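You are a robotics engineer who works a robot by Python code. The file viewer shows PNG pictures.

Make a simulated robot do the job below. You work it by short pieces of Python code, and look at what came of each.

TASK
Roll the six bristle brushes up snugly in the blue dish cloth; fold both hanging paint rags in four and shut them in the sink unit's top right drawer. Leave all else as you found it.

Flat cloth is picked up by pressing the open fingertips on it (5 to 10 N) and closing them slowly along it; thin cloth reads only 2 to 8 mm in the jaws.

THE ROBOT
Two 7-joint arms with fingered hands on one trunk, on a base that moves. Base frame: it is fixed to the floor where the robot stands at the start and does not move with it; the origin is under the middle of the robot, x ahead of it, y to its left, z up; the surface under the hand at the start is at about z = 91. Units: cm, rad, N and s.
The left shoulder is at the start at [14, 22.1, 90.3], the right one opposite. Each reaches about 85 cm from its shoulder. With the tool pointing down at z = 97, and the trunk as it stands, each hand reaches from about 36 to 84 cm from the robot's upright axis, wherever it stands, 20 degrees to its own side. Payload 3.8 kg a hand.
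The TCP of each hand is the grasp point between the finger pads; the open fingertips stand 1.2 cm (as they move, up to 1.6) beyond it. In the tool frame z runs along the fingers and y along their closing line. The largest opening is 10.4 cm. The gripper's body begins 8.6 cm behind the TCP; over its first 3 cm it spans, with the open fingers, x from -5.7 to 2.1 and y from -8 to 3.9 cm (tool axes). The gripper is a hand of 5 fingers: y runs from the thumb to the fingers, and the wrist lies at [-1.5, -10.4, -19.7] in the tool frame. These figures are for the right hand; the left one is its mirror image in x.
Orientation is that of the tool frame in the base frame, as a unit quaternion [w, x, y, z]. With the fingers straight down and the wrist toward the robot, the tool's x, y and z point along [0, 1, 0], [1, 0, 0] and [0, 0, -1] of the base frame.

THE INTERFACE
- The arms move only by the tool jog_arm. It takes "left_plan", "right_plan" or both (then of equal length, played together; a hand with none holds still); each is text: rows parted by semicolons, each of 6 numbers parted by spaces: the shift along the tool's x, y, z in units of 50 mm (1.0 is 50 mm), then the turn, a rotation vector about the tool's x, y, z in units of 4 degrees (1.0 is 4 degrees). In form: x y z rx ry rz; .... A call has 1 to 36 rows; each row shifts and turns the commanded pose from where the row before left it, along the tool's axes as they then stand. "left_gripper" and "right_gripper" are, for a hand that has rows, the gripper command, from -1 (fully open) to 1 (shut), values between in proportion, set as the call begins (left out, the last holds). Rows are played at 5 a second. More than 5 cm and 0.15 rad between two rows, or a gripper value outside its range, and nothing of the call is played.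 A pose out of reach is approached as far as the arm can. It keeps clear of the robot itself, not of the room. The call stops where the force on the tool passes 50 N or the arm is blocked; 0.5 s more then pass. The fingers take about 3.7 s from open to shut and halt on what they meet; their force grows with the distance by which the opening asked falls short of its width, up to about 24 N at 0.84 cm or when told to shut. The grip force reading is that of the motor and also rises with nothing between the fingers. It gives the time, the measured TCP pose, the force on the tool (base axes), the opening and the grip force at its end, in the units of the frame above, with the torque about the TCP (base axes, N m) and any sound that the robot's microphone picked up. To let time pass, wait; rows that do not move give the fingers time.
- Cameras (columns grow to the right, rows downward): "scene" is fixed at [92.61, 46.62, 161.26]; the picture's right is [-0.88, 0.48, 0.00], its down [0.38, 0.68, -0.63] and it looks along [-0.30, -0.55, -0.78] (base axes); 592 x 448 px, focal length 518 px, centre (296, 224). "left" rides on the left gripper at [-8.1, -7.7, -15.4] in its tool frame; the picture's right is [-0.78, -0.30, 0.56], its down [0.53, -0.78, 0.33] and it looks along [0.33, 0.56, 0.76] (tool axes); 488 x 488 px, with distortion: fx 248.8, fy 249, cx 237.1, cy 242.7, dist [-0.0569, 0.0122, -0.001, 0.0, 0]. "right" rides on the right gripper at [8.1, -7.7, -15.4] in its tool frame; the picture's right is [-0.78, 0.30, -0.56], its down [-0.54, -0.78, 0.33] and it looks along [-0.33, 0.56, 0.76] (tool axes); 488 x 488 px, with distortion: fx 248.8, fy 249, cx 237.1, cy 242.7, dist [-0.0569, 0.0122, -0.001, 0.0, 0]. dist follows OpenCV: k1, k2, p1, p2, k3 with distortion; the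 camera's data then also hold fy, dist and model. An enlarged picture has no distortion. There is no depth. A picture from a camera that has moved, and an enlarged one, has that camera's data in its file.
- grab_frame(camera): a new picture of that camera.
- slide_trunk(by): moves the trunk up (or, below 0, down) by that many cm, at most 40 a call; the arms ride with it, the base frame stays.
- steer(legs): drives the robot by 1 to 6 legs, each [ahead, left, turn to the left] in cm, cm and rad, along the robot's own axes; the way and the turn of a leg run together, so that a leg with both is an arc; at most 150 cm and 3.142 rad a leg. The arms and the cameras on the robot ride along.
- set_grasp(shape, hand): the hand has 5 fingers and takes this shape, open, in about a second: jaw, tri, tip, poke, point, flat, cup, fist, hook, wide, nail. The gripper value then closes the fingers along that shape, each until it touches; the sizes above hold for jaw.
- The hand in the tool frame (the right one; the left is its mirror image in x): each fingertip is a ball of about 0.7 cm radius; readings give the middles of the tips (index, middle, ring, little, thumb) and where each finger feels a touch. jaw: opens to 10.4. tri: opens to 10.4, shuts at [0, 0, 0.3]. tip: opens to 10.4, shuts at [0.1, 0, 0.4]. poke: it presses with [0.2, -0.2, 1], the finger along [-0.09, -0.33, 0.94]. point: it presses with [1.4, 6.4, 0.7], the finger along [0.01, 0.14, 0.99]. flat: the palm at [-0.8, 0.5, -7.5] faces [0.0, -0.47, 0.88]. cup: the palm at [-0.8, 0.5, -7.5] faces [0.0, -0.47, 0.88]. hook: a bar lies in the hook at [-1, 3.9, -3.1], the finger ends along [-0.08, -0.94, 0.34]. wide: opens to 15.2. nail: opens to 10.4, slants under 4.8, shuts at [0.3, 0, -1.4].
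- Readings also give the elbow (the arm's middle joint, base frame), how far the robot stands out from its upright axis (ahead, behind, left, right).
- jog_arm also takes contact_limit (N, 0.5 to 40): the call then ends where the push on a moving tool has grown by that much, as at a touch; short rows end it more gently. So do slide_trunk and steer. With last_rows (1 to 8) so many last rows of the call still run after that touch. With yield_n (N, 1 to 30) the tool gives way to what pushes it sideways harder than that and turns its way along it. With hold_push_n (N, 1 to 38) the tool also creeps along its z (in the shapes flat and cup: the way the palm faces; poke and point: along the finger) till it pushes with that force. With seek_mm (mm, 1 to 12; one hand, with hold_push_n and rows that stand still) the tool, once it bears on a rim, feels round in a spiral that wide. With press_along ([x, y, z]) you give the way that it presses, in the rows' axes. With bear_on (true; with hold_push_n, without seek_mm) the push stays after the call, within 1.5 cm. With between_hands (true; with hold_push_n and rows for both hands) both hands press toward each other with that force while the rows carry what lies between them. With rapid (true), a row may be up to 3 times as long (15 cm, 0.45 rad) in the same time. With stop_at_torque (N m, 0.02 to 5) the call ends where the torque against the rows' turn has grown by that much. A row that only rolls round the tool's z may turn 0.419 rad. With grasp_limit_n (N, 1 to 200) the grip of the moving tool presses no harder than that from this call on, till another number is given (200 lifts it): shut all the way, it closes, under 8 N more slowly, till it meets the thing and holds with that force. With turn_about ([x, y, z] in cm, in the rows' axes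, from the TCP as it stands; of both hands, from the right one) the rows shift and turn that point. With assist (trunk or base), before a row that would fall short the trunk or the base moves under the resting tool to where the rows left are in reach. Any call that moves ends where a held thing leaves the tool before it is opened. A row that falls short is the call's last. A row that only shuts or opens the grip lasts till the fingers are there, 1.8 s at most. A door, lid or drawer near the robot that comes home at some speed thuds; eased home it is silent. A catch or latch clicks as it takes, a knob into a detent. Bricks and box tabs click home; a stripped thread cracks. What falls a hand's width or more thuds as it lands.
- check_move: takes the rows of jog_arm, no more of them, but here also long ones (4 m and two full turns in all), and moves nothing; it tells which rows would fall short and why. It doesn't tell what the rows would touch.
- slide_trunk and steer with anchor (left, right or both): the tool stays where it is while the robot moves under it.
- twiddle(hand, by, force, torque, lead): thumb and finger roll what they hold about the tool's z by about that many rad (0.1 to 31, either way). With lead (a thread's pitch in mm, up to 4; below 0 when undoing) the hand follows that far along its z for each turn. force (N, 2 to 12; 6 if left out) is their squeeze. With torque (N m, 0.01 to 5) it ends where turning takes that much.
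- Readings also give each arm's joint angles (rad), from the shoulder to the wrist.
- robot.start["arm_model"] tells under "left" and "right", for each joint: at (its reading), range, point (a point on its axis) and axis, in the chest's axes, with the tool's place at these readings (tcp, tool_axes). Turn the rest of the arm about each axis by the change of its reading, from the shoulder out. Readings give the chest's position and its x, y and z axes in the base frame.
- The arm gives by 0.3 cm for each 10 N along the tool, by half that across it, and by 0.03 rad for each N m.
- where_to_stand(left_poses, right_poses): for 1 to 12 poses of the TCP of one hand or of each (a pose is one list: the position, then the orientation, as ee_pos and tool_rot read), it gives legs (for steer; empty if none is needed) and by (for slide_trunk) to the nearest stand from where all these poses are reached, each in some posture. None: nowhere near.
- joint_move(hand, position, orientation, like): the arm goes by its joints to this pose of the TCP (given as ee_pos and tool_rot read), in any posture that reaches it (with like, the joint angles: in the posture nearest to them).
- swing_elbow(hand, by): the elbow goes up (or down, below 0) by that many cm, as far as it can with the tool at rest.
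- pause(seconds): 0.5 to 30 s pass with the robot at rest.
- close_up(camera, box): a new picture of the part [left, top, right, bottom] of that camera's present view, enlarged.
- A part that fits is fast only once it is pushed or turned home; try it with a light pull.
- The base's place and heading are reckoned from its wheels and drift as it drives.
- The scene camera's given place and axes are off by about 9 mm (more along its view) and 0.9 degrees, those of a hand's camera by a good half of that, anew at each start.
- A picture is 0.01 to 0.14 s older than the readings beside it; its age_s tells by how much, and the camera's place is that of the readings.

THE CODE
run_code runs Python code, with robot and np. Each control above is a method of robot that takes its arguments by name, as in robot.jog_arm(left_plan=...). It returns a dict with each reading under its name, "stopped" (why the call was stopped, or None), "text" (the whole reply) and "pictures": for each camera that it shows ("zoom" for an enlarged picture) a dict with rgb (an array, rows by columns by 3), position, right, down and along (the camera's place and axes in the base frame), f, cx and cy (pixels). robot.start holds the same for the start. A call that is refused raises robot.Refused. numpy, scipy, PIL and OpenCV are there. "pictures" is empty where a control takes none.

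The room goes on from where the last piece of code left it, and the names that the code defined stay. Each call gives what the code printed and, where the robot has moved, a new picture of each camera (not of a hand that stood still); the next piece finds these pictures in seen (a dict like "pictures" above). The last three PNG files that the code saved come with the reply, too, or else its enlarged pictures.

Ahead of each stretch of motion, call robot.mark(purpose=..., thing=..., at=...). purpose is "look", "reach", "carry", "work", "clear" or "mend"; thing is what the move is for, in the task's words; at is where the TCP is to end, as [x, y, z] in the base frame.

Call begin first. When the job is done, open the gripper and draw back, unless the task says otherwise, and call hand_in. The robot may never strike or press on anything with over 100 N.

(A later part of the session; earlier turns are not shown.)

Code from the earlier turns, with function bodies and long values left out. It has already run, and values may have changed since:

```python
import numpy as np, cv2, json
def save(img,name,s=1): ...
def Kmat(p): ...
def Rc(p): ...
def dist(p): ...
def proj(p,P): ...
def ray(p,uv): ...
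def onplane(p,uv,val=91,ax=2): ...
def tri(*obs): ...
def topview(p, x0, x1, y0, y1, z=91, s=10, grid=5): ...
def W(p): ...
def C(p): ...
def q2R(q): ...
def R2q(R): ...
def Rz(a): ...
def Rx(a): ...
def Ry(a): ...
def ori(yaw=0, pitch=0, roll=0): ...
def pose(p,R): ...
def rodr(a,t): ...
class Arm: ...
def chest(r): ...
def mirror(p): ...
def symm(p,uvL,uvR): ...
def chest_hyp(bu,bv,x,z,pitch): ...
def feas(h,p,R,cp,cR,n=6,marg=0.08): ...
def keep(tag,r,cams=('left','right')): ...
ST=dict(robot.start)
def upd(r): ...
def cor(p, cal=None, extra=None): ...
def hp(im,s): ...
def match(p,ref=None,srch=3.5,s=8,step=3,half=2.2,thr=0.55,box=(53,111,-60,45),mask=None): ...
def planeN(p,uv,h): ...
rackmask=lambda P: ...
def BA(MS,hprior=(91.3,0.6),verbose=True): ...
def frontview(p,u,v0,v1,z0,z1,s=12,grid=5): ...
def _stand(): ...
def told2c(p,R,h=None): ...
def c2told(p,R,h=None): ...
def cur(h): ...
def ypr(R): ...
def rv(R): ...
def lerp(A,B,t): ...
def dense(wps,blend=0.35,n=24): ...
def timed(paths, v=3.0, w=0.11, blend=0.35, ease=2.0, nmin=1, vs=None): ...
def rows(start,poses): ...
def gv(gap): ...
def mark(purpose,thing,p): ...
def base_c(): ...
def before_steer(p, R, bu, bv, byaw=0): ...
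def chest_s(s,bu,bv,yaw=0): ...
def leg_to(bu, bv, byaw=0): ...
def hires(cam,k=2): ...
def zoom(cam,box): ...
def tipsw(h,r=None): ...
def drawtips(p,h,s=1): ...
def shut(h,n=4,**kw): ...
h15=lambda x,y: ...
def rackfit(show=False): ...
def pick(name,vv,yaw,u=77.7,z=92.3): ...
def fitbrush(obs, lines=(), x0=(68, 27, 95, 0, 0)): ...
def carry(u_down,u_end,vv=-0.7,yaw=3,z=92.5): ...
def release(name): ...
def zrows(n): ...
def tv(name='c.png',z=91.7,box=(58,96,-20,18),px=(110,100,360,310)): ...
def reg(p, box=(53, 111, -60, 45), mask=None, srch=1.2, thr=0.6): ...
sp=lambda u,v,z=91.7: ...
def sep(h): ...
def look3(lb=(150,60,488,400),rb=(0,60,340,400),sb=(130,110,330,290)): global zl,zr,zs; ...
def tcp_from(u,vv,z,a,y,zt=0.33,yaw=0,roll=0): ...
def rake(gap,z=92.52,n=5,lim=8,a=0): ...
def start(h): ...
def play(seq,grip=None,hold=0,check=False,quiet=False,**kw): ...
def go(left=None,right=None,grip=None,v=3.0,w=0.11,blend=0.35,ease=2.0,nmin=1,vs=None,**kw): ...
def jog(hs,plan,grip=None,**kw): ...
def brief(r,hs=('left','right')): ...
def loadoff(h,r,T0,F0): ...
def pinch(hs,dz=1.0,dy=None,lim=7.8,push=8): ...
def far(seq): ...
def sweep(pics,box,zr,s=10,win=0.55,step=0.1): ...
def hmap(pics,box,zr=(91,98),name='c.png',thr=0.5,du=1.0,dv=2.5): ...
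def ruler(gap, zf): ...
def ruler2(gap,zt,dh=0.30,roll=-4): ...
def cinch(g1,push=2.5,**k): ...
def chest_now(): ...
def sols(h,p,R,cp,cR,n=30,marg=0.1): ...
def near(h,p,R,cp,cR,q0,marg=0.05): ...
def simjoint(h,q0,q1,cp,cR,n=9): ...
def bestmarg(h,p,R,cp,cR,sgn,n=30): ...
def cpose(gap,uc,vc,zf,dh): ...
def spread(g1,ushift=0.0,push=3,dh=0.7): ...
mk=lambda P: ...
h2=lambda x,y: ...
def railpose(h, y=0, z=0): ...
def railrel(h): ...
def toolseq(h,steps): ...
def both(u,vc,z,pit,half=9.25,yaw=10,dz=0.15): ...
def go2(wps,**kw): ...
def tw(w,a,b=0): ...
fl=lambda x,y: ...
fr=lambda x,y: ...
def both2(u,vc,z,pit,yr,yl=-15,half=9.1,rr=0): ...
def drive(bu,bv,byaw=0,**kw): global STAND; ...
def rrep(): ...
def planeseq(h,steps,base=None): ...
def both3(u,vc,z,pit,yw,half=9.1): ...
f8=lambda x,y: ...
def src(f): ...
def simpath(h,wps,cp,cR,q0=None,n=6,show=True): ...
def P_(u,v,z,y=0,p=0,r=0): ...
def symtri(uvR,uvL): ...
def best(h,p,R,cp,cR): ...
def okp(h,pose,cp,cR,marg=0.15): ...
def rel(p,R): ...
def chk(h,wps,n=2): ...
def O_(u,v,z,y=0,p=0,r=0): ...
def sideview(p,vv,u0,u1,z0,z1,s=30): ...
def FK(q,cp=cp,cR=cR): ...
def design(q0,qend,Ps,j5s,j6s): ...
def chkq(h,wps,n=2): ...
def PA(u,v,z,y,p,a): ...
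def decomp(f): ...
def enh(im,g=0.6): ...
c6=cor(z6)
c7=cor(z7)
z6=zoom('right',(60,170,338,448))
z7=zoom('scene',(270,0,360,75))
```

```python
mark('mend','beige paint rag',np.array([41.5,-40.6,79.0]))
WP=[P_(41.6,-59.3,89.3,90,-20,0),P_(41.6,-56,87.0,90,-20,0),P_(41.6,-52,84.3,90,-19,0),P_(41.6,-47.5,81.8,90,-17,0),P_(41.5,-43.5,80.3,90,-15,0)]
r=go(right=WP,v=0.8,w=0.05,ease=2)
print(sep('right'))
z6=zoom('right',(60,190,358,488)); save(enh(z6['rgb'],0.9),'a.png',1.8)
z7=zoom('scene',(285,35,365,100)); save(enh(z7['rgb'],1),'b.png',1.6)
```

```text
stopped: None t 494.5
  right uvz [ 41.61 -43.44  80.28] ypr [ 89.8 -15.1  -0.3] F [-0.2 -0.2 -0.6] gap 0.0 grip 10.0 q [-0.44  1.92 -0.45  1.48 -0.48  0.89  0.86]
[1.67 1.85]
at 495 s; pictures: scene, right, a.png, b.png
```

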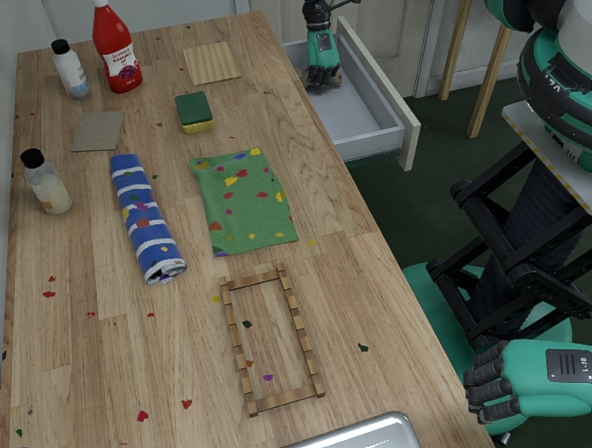

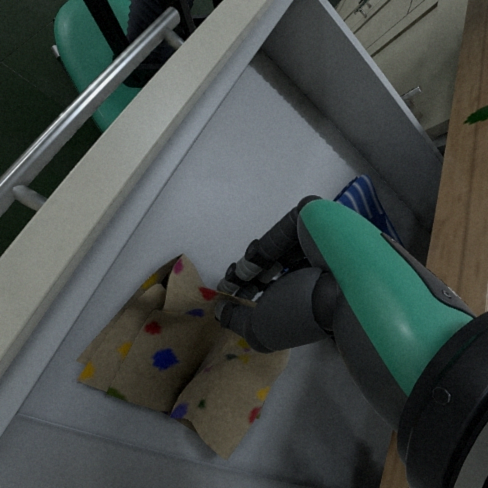

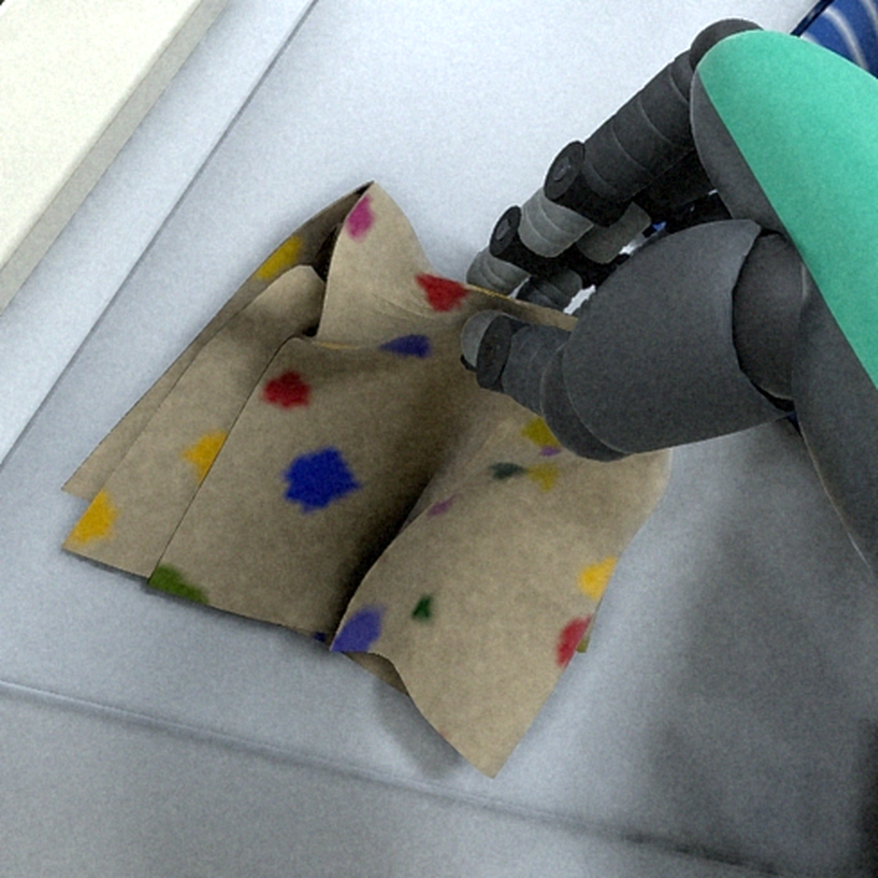

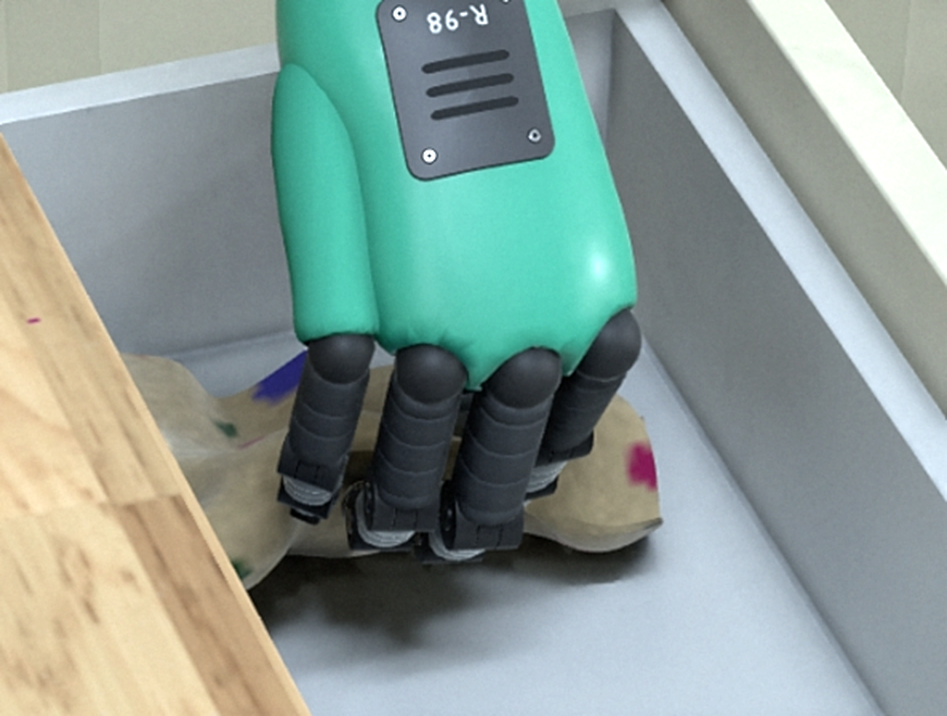

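```python
r=go(right=[P_(41.5,-42.0,78.9,90,-12,0)],v=0.6,w=0.03,ease=1.5)
p0_,R0_=start('right')
mark('clear','beige paint rag',p0_+np.array([0,0.7,5.5]))
r=play({'right':[(p0_+np.array(d),R0_) for d in [(0,0.05,0),(0,0.15,0.05),(0,0.3,0.15),(0,0.45,0.35),(0,0.6,0.7),(0,0.7,1.3),(0,0.7,2.1),(0,0.7,3.2),(0,0.7,4.5),(0,0.7,5.5)]]},grip={'right':3.6})
zr=hires('right',2); zc=cor(zr)
save(topview(zc,32,54,-58,-34,z=77.3,s=36),'a.png')
z6=zoom('right',(60,190,358,488)); save(enh(z6['rgb'],0.9),'b.png',1.8)
z7=zoom('scene',(290,50,365,108)); save(enh(z7['rgb'],1),'c.png',1.6)
```

```text
stopped: None t 495.8
  right uvz [ 41.57 -42.01  78.82] ypr [ 89.8 -12.1  -0.1] F [ 0.  -0.2 -0.6] gap 0.0 grip 10.2 q [-0.51  1.86 -0.36  1.45 -0.5   0.91  0.86]
stopped: None t 499.0
  right uvz [ 41.58 -41.26  84.34] ypr [ 89.9 -12.1  -0.2] F [-0.3 -0.1 -0.4] gap 3.55 grip 0.0 q [-0.27  2.02 -0.59  1.58 -0.38  0.93  0.84]
at 499 s; pictures: scene, right, a.png, b.png, c.png
```

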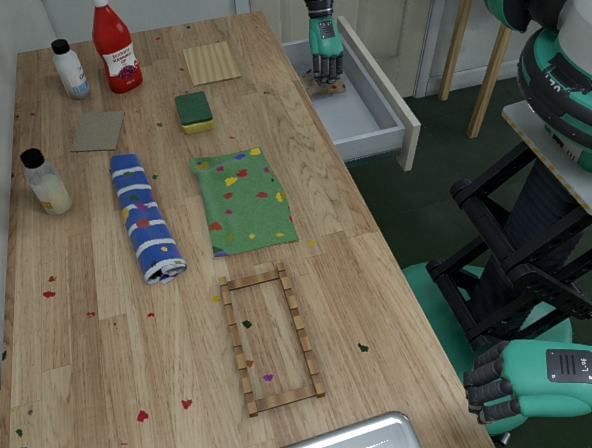

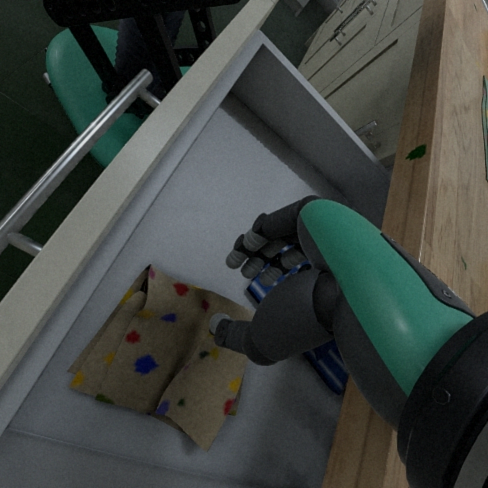

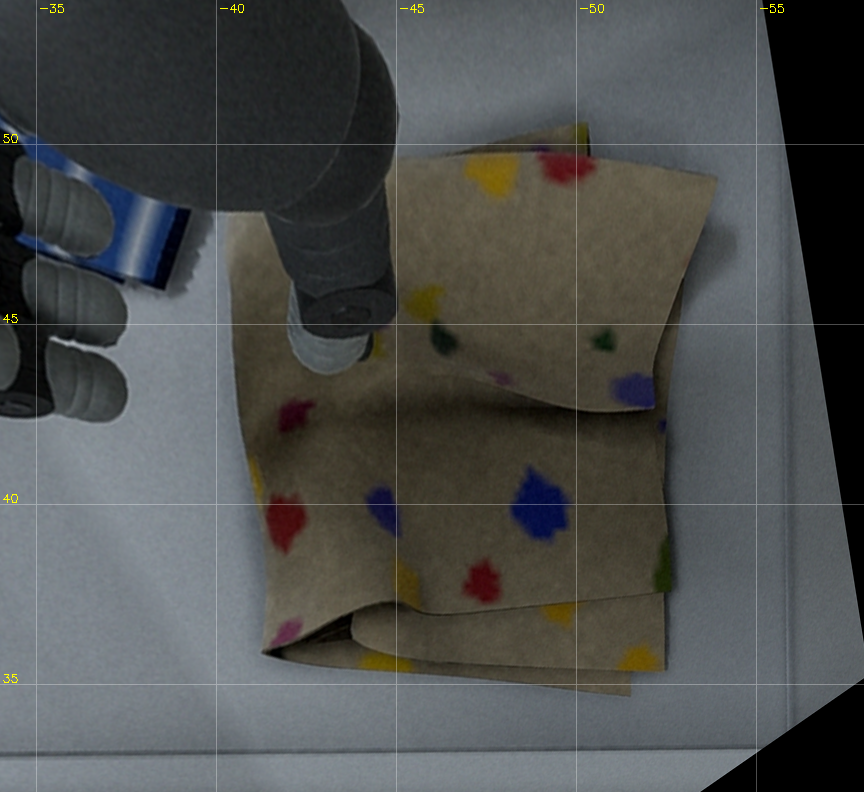

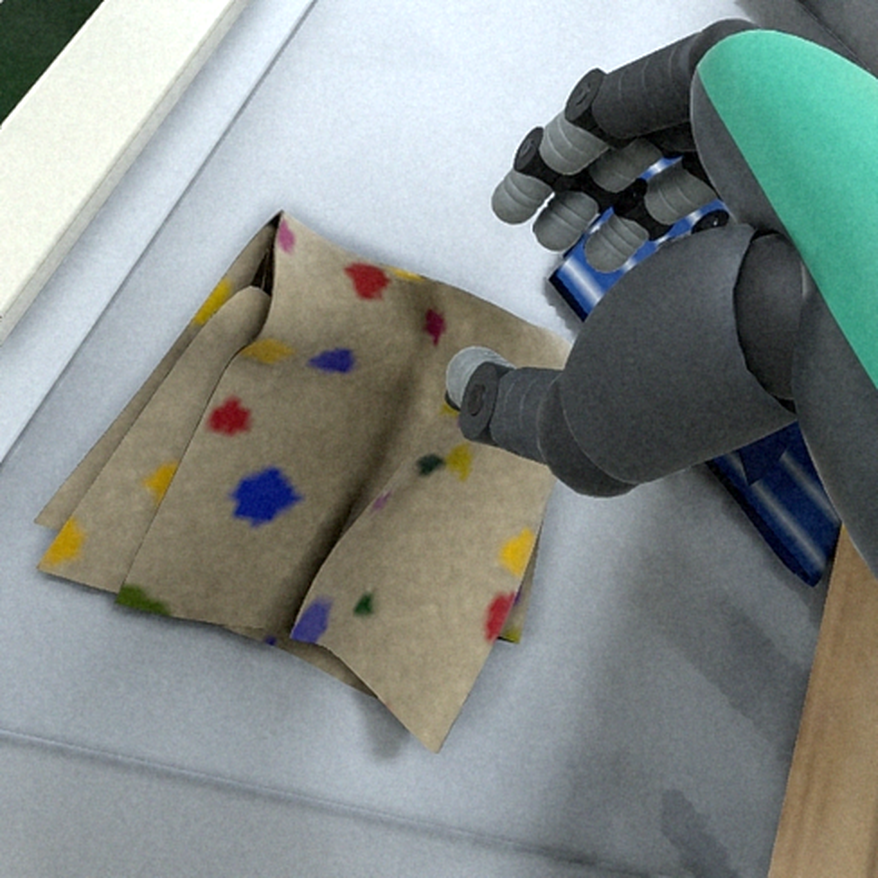

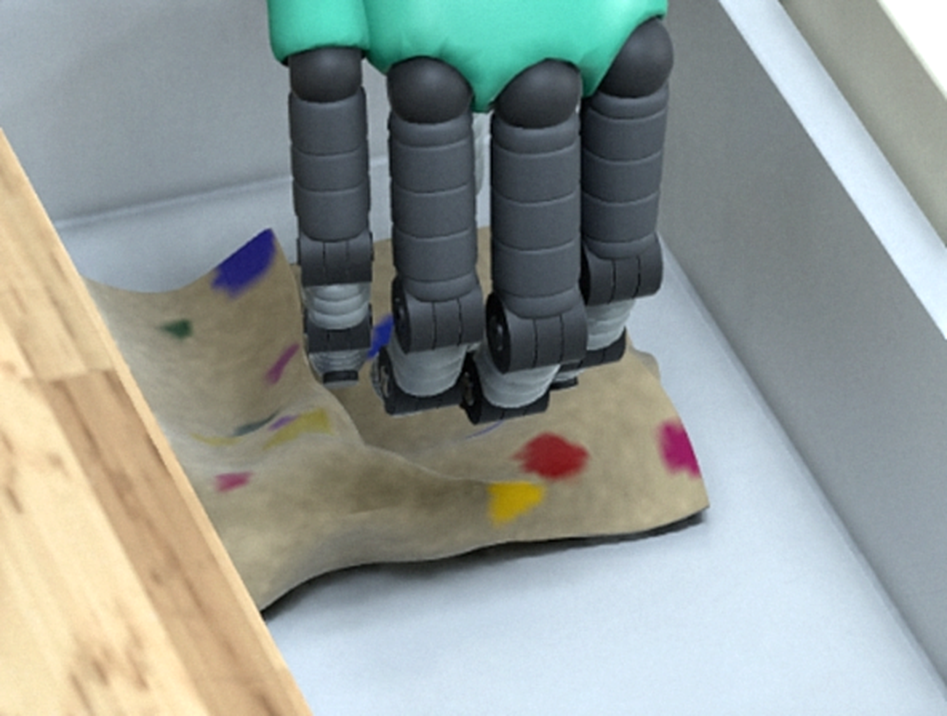

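```python
c6=cor(z6); c7=cor(z7)
for nm_,a,b in [('pleat tip',(291,637),(271,229)),('green dot',(364,604),(178,328)),('purple',(381,502),(283,364)),('dark',(430,463),(258,425)),('yellowish',(459,461),(215,438)),('red crease',(366,281),(552,457)),('magenta near',(287,236),(680,448)),('crease end',(279,212),(708,510))]:
    print(nm_,tri((c6,np.array(a)/1.8),(c7,np.array(b)/1.6)))
print('green rag corners')
s=hires('scene',2); sc1=cor(s)
save(topview(sc1,60,86,-16,18,z=91.6,s=28),'a.png')
```

```text
pleat tip (array([ 42.63, -52.09,  77.83]), array([0.13, 0.13]))
green dot (array([ 45.1 , -51.08,  76.41]), array([0.18, 0.18]))
purple (array([ 43.68, -48.01,  77.26]), array([0.14, 0.14]))
dark (array([ 44.81, -46.35,  77.08]), array([0.14, 0.14]))
yellowish (array([ 45.84, -45.95,  77.19]), array([0.23, 0.23]))
red crease (array([ 39.51, -42.14,  77.97]), array([0.19, 0.19]))
magenta near (array([ 36.6 , -42.04,  77.62]), array([0.19, 0.19]))
crease end (array([ 36.13, -41.32,  76.42]), array([0.2, 0.2]))
green rag corners
at 499 s; pictures: a.png
```

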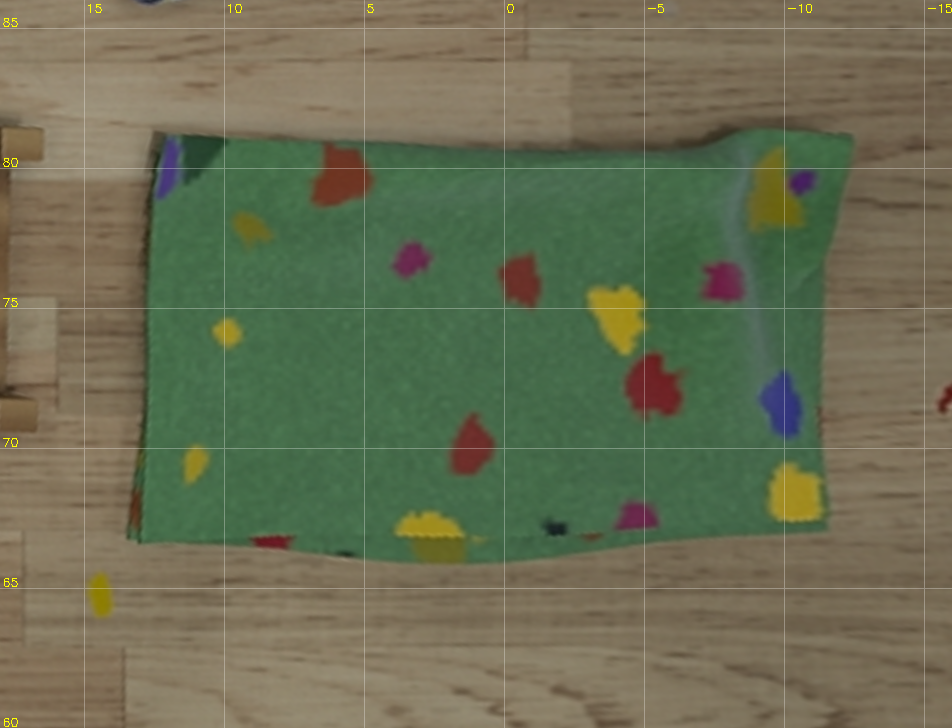

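```python
mark('reach','green paint rag',np.array([73.4,0.7,92.6]))
WG=[P_(42,-37,92,90,-6,0),P_(50,-25,97.5,90,0,0),P_(65,-8,98,90,0.3,3),P_(73.4,0.0,96.8,90,0.3,4),P_(73.4,0.7,94.0,90,0.3,4)]
go(right=WG+[P_(73.4,0.7,92.4,90,0.3,4),P_(72,0.3,106.5,90,0,2),P_(55,-6,106.5,90,5,0),P_(41.5,-11,100,90,15,0),P_(41.5,-12.5,90,90,18,0),P_(41.5,-21,84.3,90,18,0),P_(41.5,-30.5,79,90,12,0)],v=4.5,w=0.14,check=True)
r=go(right=WG,grip={'right':4.6},v=2.8,w=0.08,ease=2.5)
print(np.round(tipsw('right'),2))
zr=hires('right',2); zc=cor(zr); save(topview(zc,60,86,-16,18,z=91.55,s=28),'a.png')
```

```text
check 33 rows: every row is in reach
stopped: None t 505.7
  right uvz [73.56  0.72 94.03] ypr [89.8  0.3  4.1] F [ 0.  -0.2 -0.2] gap 4.46 grip 0.1 q [ 1.32  0.3  -0.9   0.71 -1.57  1.53  1.89]
[[72.99  3.81 93.67]
 [74.74  3.74 93.54]
 [76.2   3.74 93.89]
 [77.89  3.95 94.94]
 [73.56 -2.41 93.69]]
at 506 s; pictures: scene, right, a.png
```

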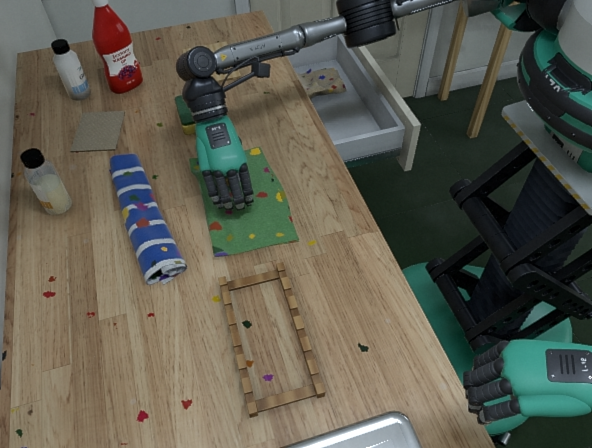

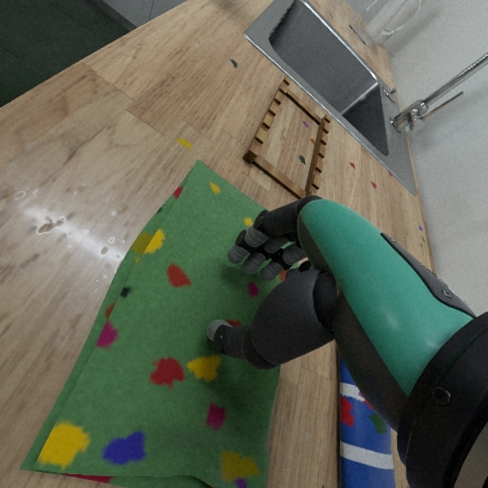

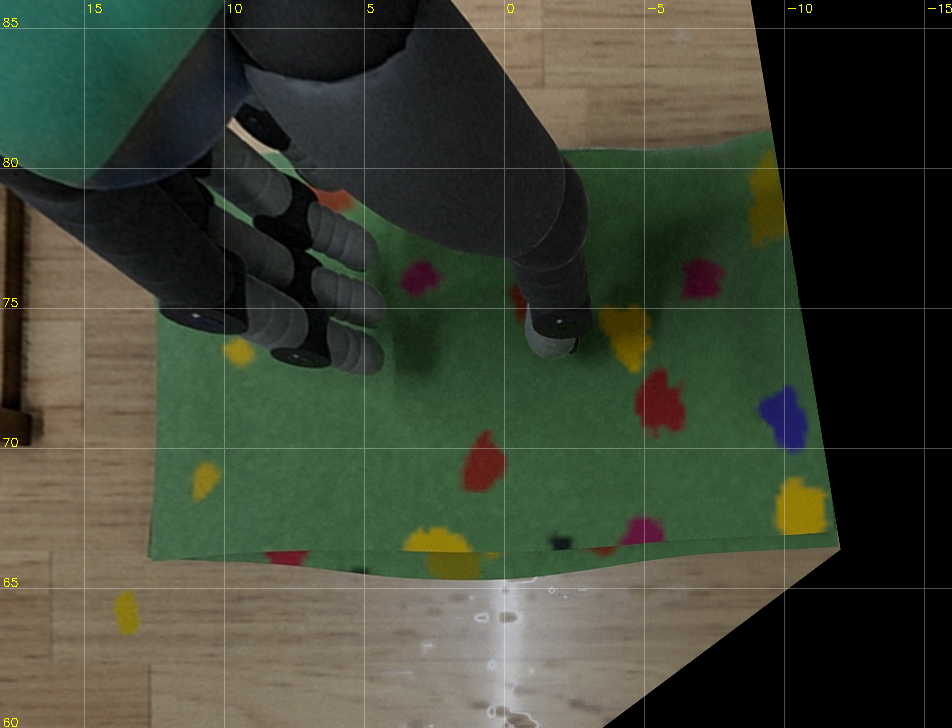

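```python
mark('work','green paint rag',np.array([73.5,0.4,92.5]))
r=pinch(['right'],dz=1.3,dy={'right':-0.3})
r=jog(['right'],zrows(3),grip=0,grasp_limit_n=10,hold_push_n=6)
print(sep('right'),ST['right_fingertips'])
if sep('right')[0]>1.45:
    p0_,R0_=cur('right')
    r=go(right=[(p0_+np.array([0,0,6.0]),R0_)],v=0.8,ease=2.5)
print(sep('right'),ST['right_fingertips'])
zr=zoom('right',(60,130,360,430)); save(zr['rgb'],'a.png',1.5)
zs=zoom('scene',(170,130,330,270)); save(zs['rgb'],'b.png',1.5)
zl=zoom('left',(290,0,430,140)); save(zl['rgb'],'c.png',1.5)
```

```text
stopped: None t 507.0
  right uvz [73.41  0.52 92.46] ypr [89.8  0.4  3.6] F [ 0.3 -0.4  8.8] gap 4.68 grip 0.0 q [ 1.3   0.3  -0.9   0.71 -1.57  1.51  1.86]
   > right_mean force: [-0.02, -0.39, 10.31]
load balance (+fingers,-thumb) {'right': np.float64(0.01)}
stopped: None t 509.5
  right uvz [73.39  0.57 92.56] ypr [89.8  0.5  3.7] F [0.1 0.6 6.3] gap 0.0 grip 7.4 q [ 1.3   0.3  -0.9   0.71 -1.57  1.51  1.86]
   > right_mean force: [0.07, -0.06, 8.4]
{'right': array([2.  , 2.26])}
stopped: None t 510.6
  right uvz [73.39  0.48 92.66] ypr [89.8  0.5  3.9] F [0.5 0.3 5.4] gap 0.0 grip 10.1 q [ 1.3   0.3  -0.9   0.71 -1.57  1.52  1.87]
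   > right_mean force: [0.19, 0.07, 7.46]
[1.73 1.85] [[0.5, 0.37, 0.35], [-1.04, 0.33, 0.44], [-2.69, 0.0, 0.01], [-4.3, 0.23, -1.24], [-0.09, -1.26, 0.35]]
   (aim and place differ by 0.36 right )
stopped: None t 513.2
  right uvz [73.45  0.46 98.3 ] ypr [89.7  0.4  4. ] F [ 0.  -0.2 -0.5] gap 0.0 grip 9.9 q [ 1.37  0.32 -0.89  0.76 -1.55  1.59  1.95]
[1.57 1.88] [[0.5, 0.37, 0.35], [-1.13, 0.43, 0.39], [-2.69, 0.0, 0.01], [-4.3, 0.23, -1.24], [-0.04, -1.1, 0.31]]
at 513 s; pictures: scene, right, a.png, b.png, c.png
```

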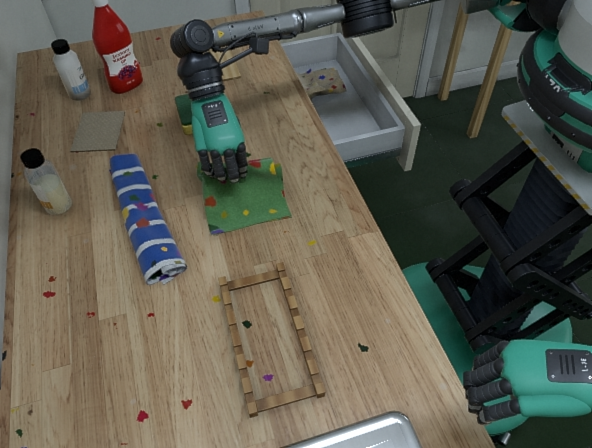

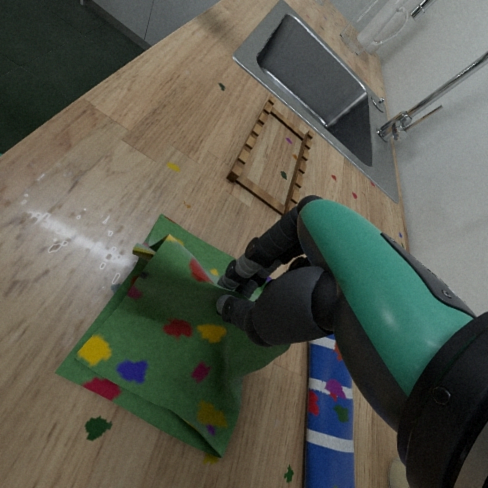

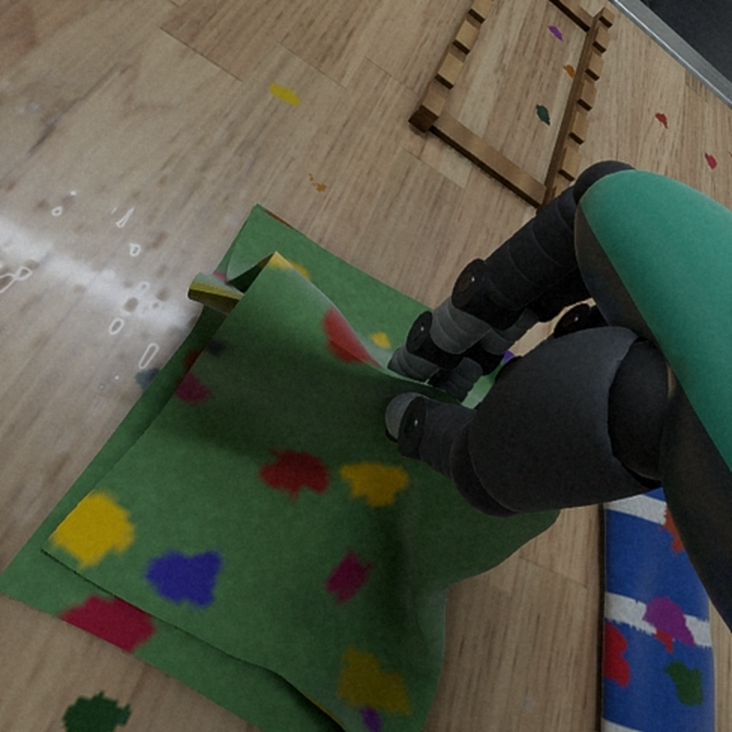

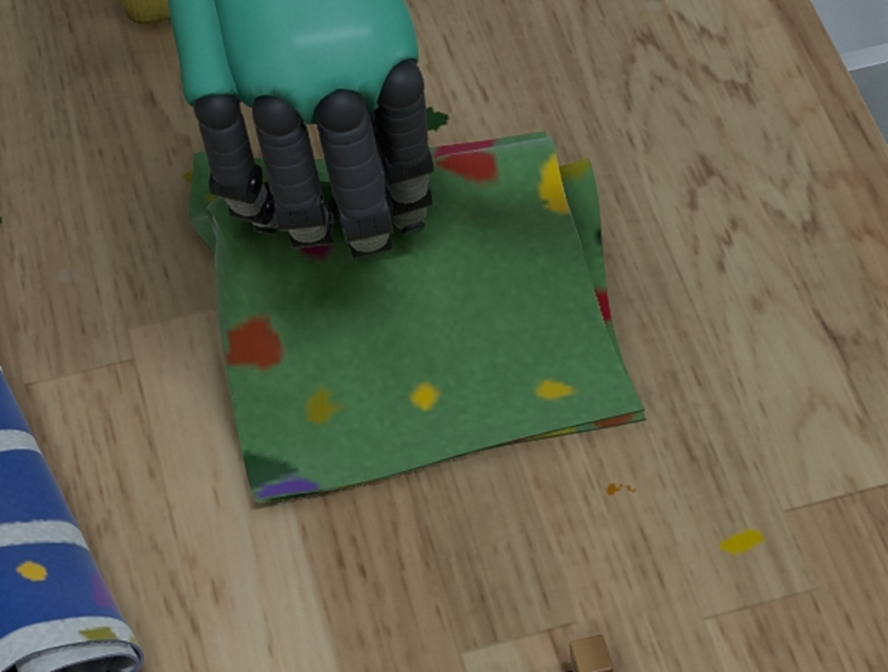

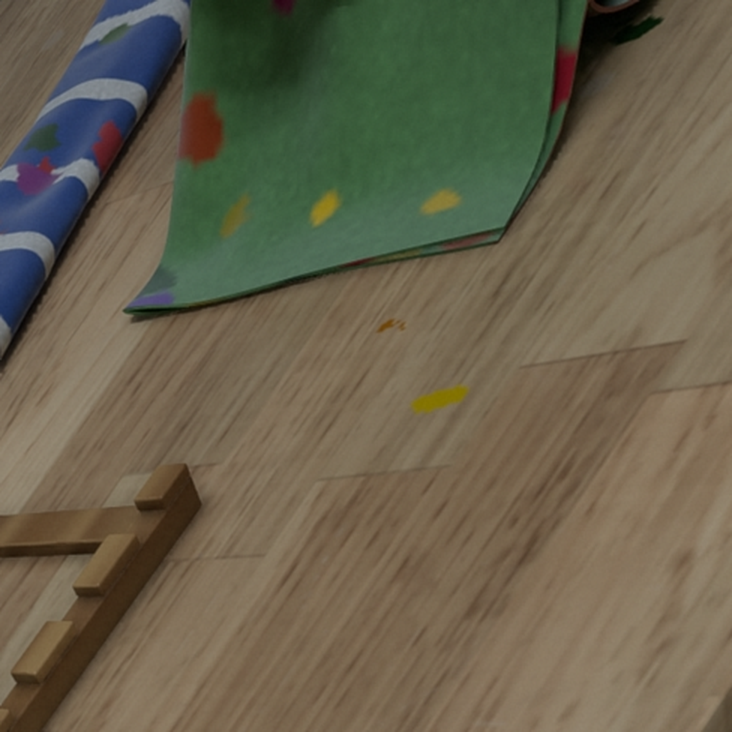

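```python
r=go(right=[P_(72.5,0.2,106.5,90,0,2)],v=1.0,ease=2.5)
print(sep('right'),ST['right_fingertips'])
z6=zoom('right',(60,130,360,430)); save(z6['rgb'],'a.png',1.5)
z7=zoom('scene',(170,90,330,230)); save(z7['rgb'],'b.png',1.5)
zl=zoom('left',(290,0,430,140)); save(zl['rgb'],'c.png',1.5)
```

```text
stopped: None t 515.7
  right uvz [ 72.39   0.12 106.56] ypr [90.2 -0.3  1.9] F [-0.1 -0.1 -0.6] gap 0.0 grip 9.9 q [ 1.47  0.38 -0.87  0.9  -1.52  1.68  2.08]
[1.57 1.88] [[0.5, 0.37, 0.35], [-1.13, 0.43, 0.39], [-2.69, 0.0, 0.01], [-4.3, 0.23, -1.24], [-0.04, -1.1, 0.31]]
at 517 s; pictures: scene, right, a.png, b.png, c.png
```

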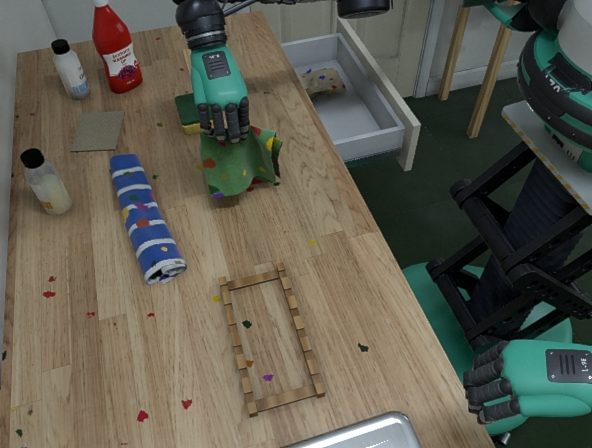

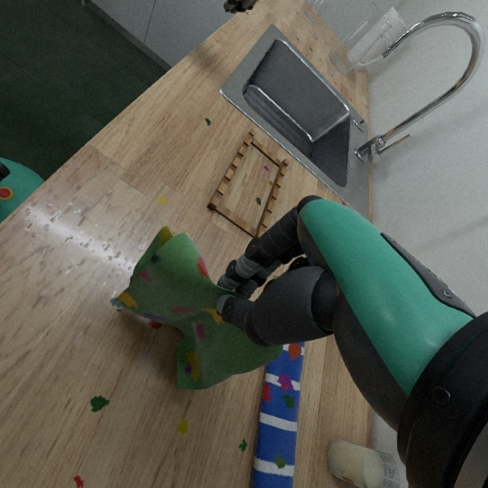

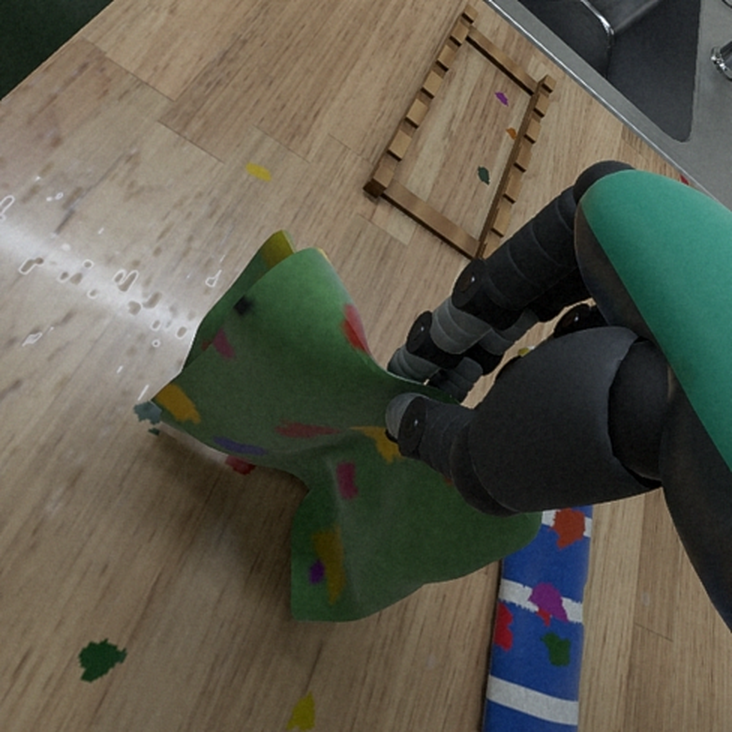

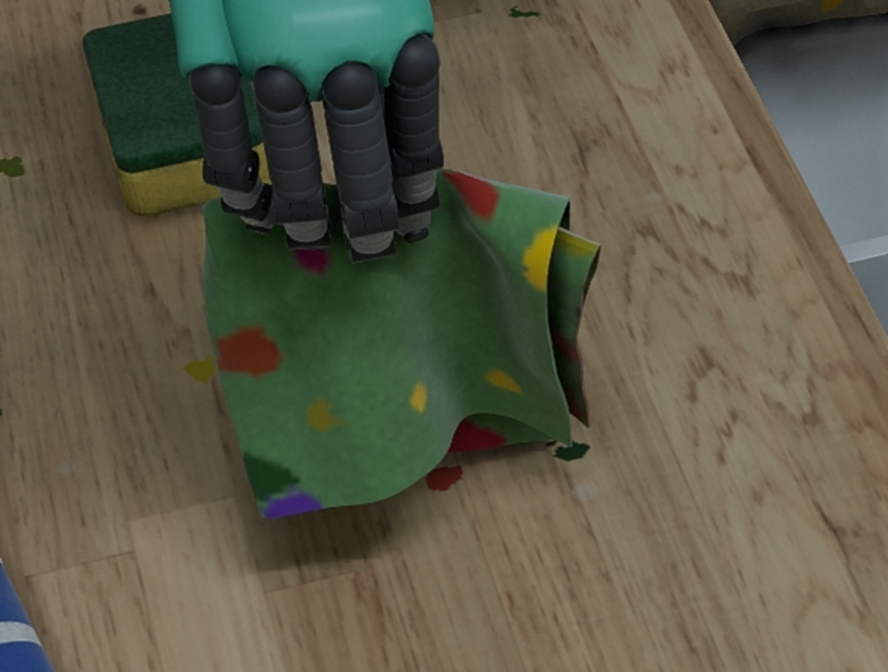

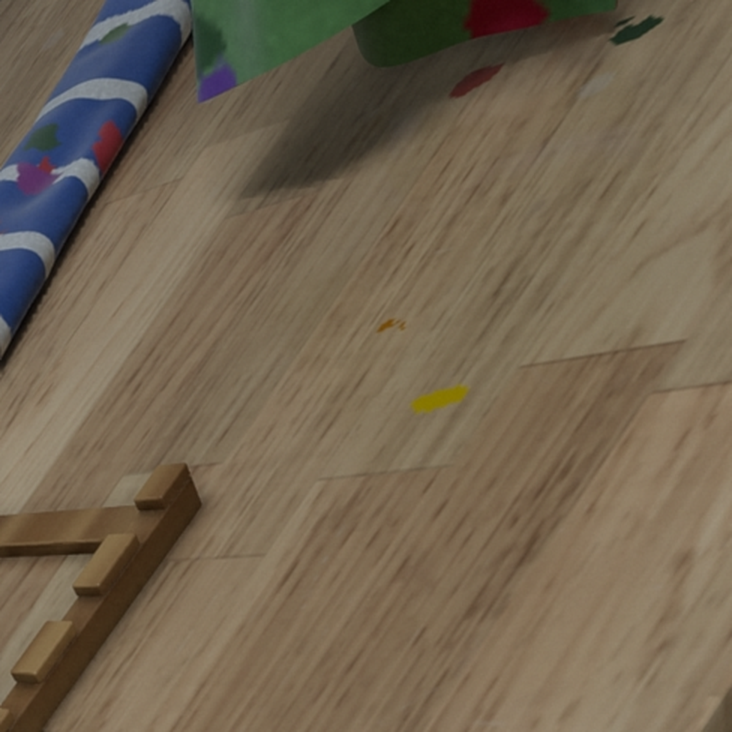

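```python
mark('carry','green paint rag',np.array([41.8,-30.3,78.9]))
WP=[P_(56,-5,106.8,90,6,0),P_(43,-8.5,105.5,90,14,0),P_(42,-9,98,90,17,0),P_(41.9,-9.3,91,90,18,0)]
WL=[P_(41.9,-13,88.5,90,18,0),P_(41.9,-17.5,86.8,90,18,0),P_(41.9,-21.5,84.3,90,18,0),P_(41.9,-26,81.8,90,16,0),P_(41.8,-30.3,79.2,90,12,0)]
go(right=WP+WL,v=2.6,check=True)
r=go(right=WP,v=2.2,ease=3.0)
print(sep('right'))
z6=zoom('right',(40,110,380,450)); save(enh(z6['rgb'],0.9),'a.png',1.8)
z7=zoom('scene',(320,100,460,215)); save(enh(z7['rgb'],1),'b.png',1.6)
```

```text
check 29 rows: every row is in reach
stopped: None t 522.5
  right uvz [41.9 -9.5 91. ] ypr [90.3 17.7  0.2] F [ 0.1 -0.2 -0.2] gap 0.0 grip 10.4 q [ 0.36  1.7  -0.78  2.19 -0.61  0.84  1.45]
[1.57 1.88]
at 523 s; pictures: scene, right, a.png, b.png
```

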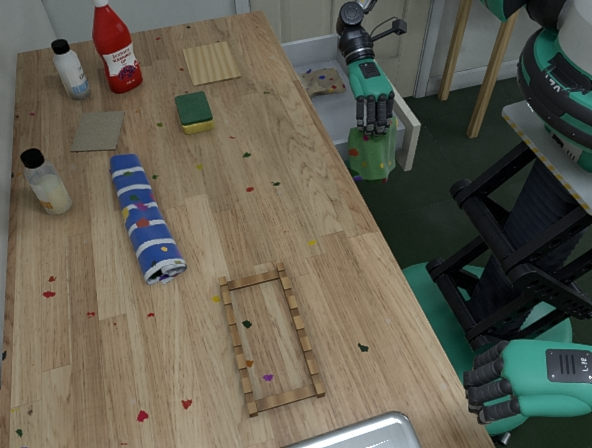

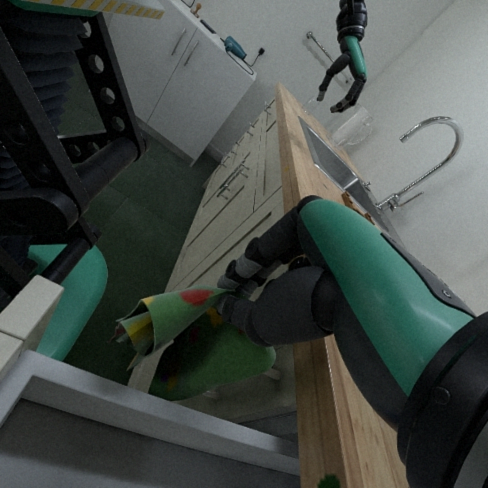

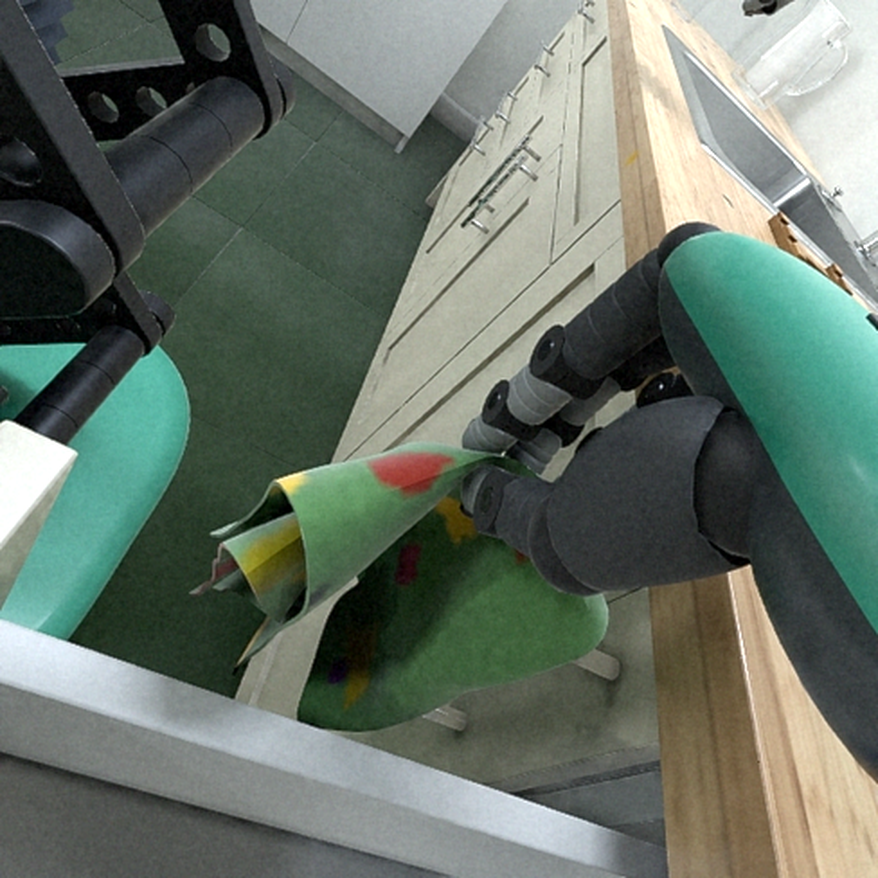

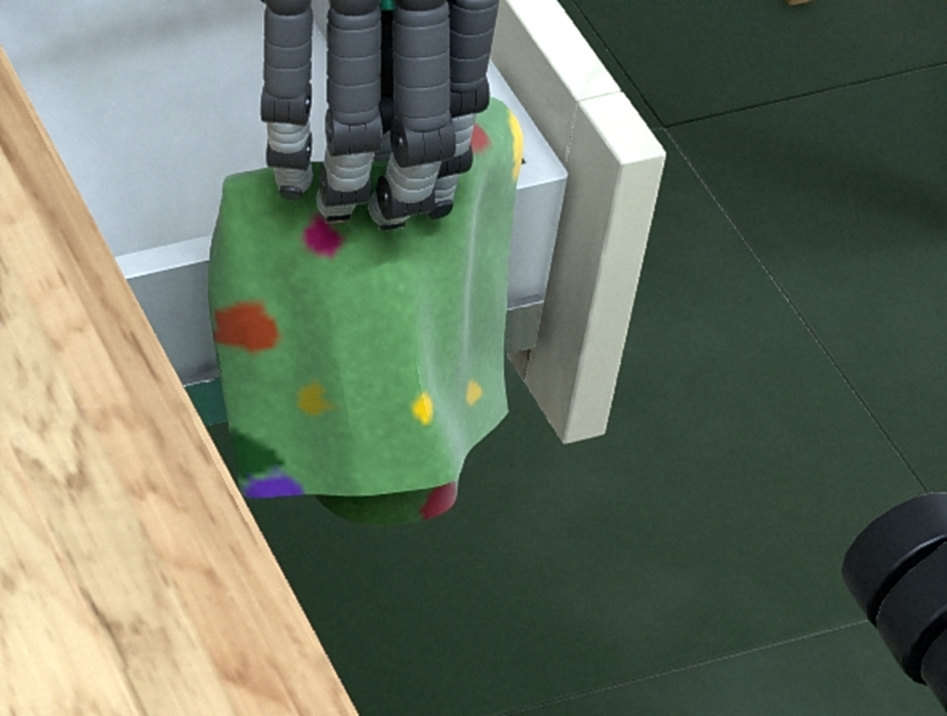

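```python
mark('mend','green paint rag',np.array([41.9,-9.3,91]))
chk('right',[P_(41.9,-9.3,91,90,-6,0),P_(41.9,-13,88.5,90,-4,0),P_(41.9,-17.5,86.8,90,0,0),P_(41.9,-21.5,84.3,90,0,0),P_(41.9,-26,81.8,90,3,0),P_(41.8,-30.3,79.2,90,6,0)],n=3)
r=go(right=[P_(41.9,-9.3,90.8,90,-4,0)],v=1,w=0.06,ease=2.0)
print(sep('right'))
z6=zoom('right',(40,110,380,450)); save(enh(z6['rgb'],0.9),'a.png',1.8)
z7=zoom('scene',(320,100,460,215)); save(enh(z7['rgb'],1),'b.png',1.6)
```

```text
check 18 rows: every row is in reach
   (aim and place differ by 0.28 right )
stopped: None t 525.1
  right uvz [41.92 -9.58 90.8 ] ypr [90.2 -4.1 -0.1] F [ 0.1 -0.1 -0.6] gap 0.0 grip 10.0 q [ 0.32  1.59 -0.55  2.35 -1.3   0.96  2.16]
[1.57 1.88]
at 526 s; pictures: scene, right, a.png, b.png
```

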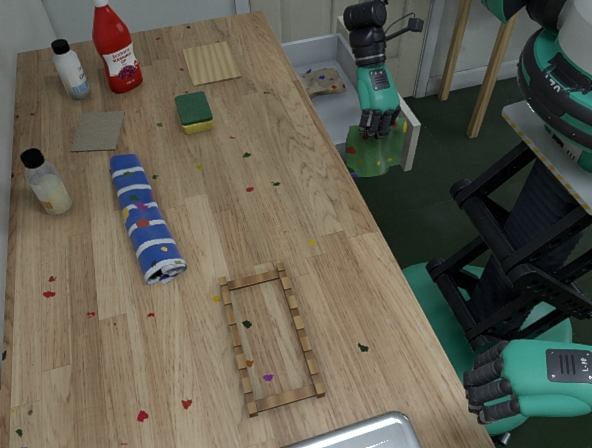

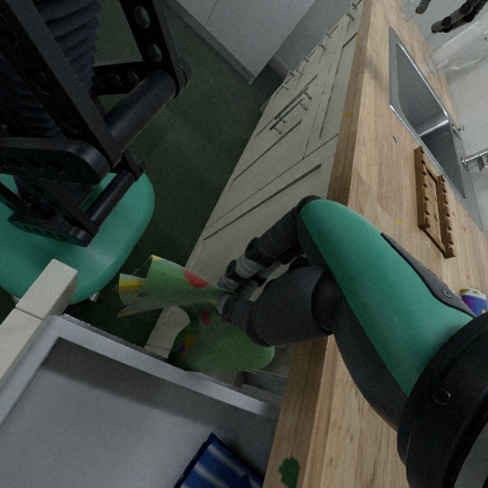

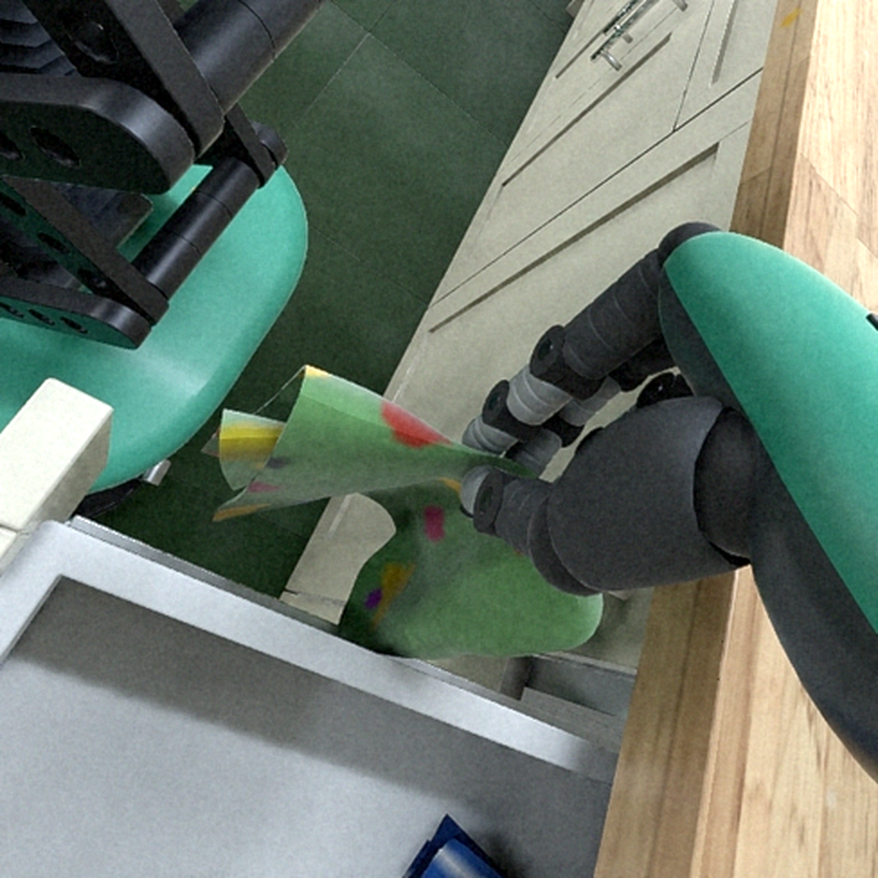

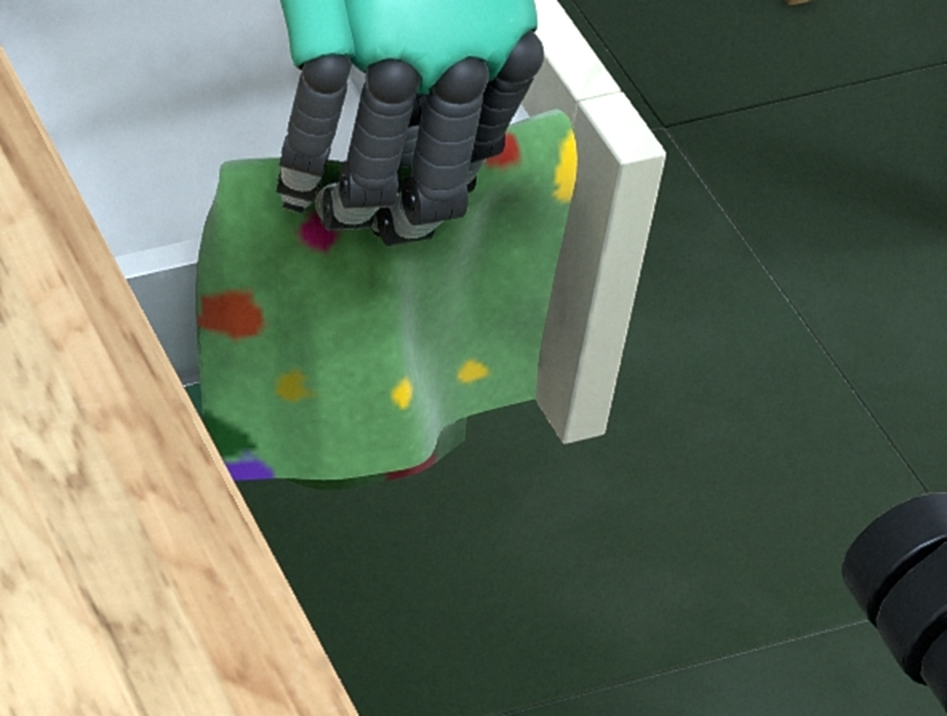

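```python
mark('carry','green paint rag',np.array([41.9,-30.3,79.0]))
r=go(right=[P_(42.1,-13,88.8,90,-4,0),P_(42.1,-17.5,87.0,90,-3,0),P_(42.1,-21.0,85.0,90,-1,0)],v=0.8,w=0.05,ease=2.0)
print(sep('right'))
z6=zoom('right',(40,110,380,450)); save(enh(z6['rgb'],0.9),'a.png',1.8)
z7=zoom('scene',(310,85,430,185)); save(enh(z7['rgb'],1),'b.png',1.6)
```

```text
stopped: None t 529.8
  right uvz [ 42.08 -20.96  84.99] ypr [90.2 -0.8  0. ] F [-0.2 -0.2 -0.3] gap 0.0 grip 10.2 q [ 0.3   1.76 -0.8   2.04 -0.88  0.86  1.48]
[1.57 1.88]
at 530 s; pictures: scene, right, a.png, b.png
```

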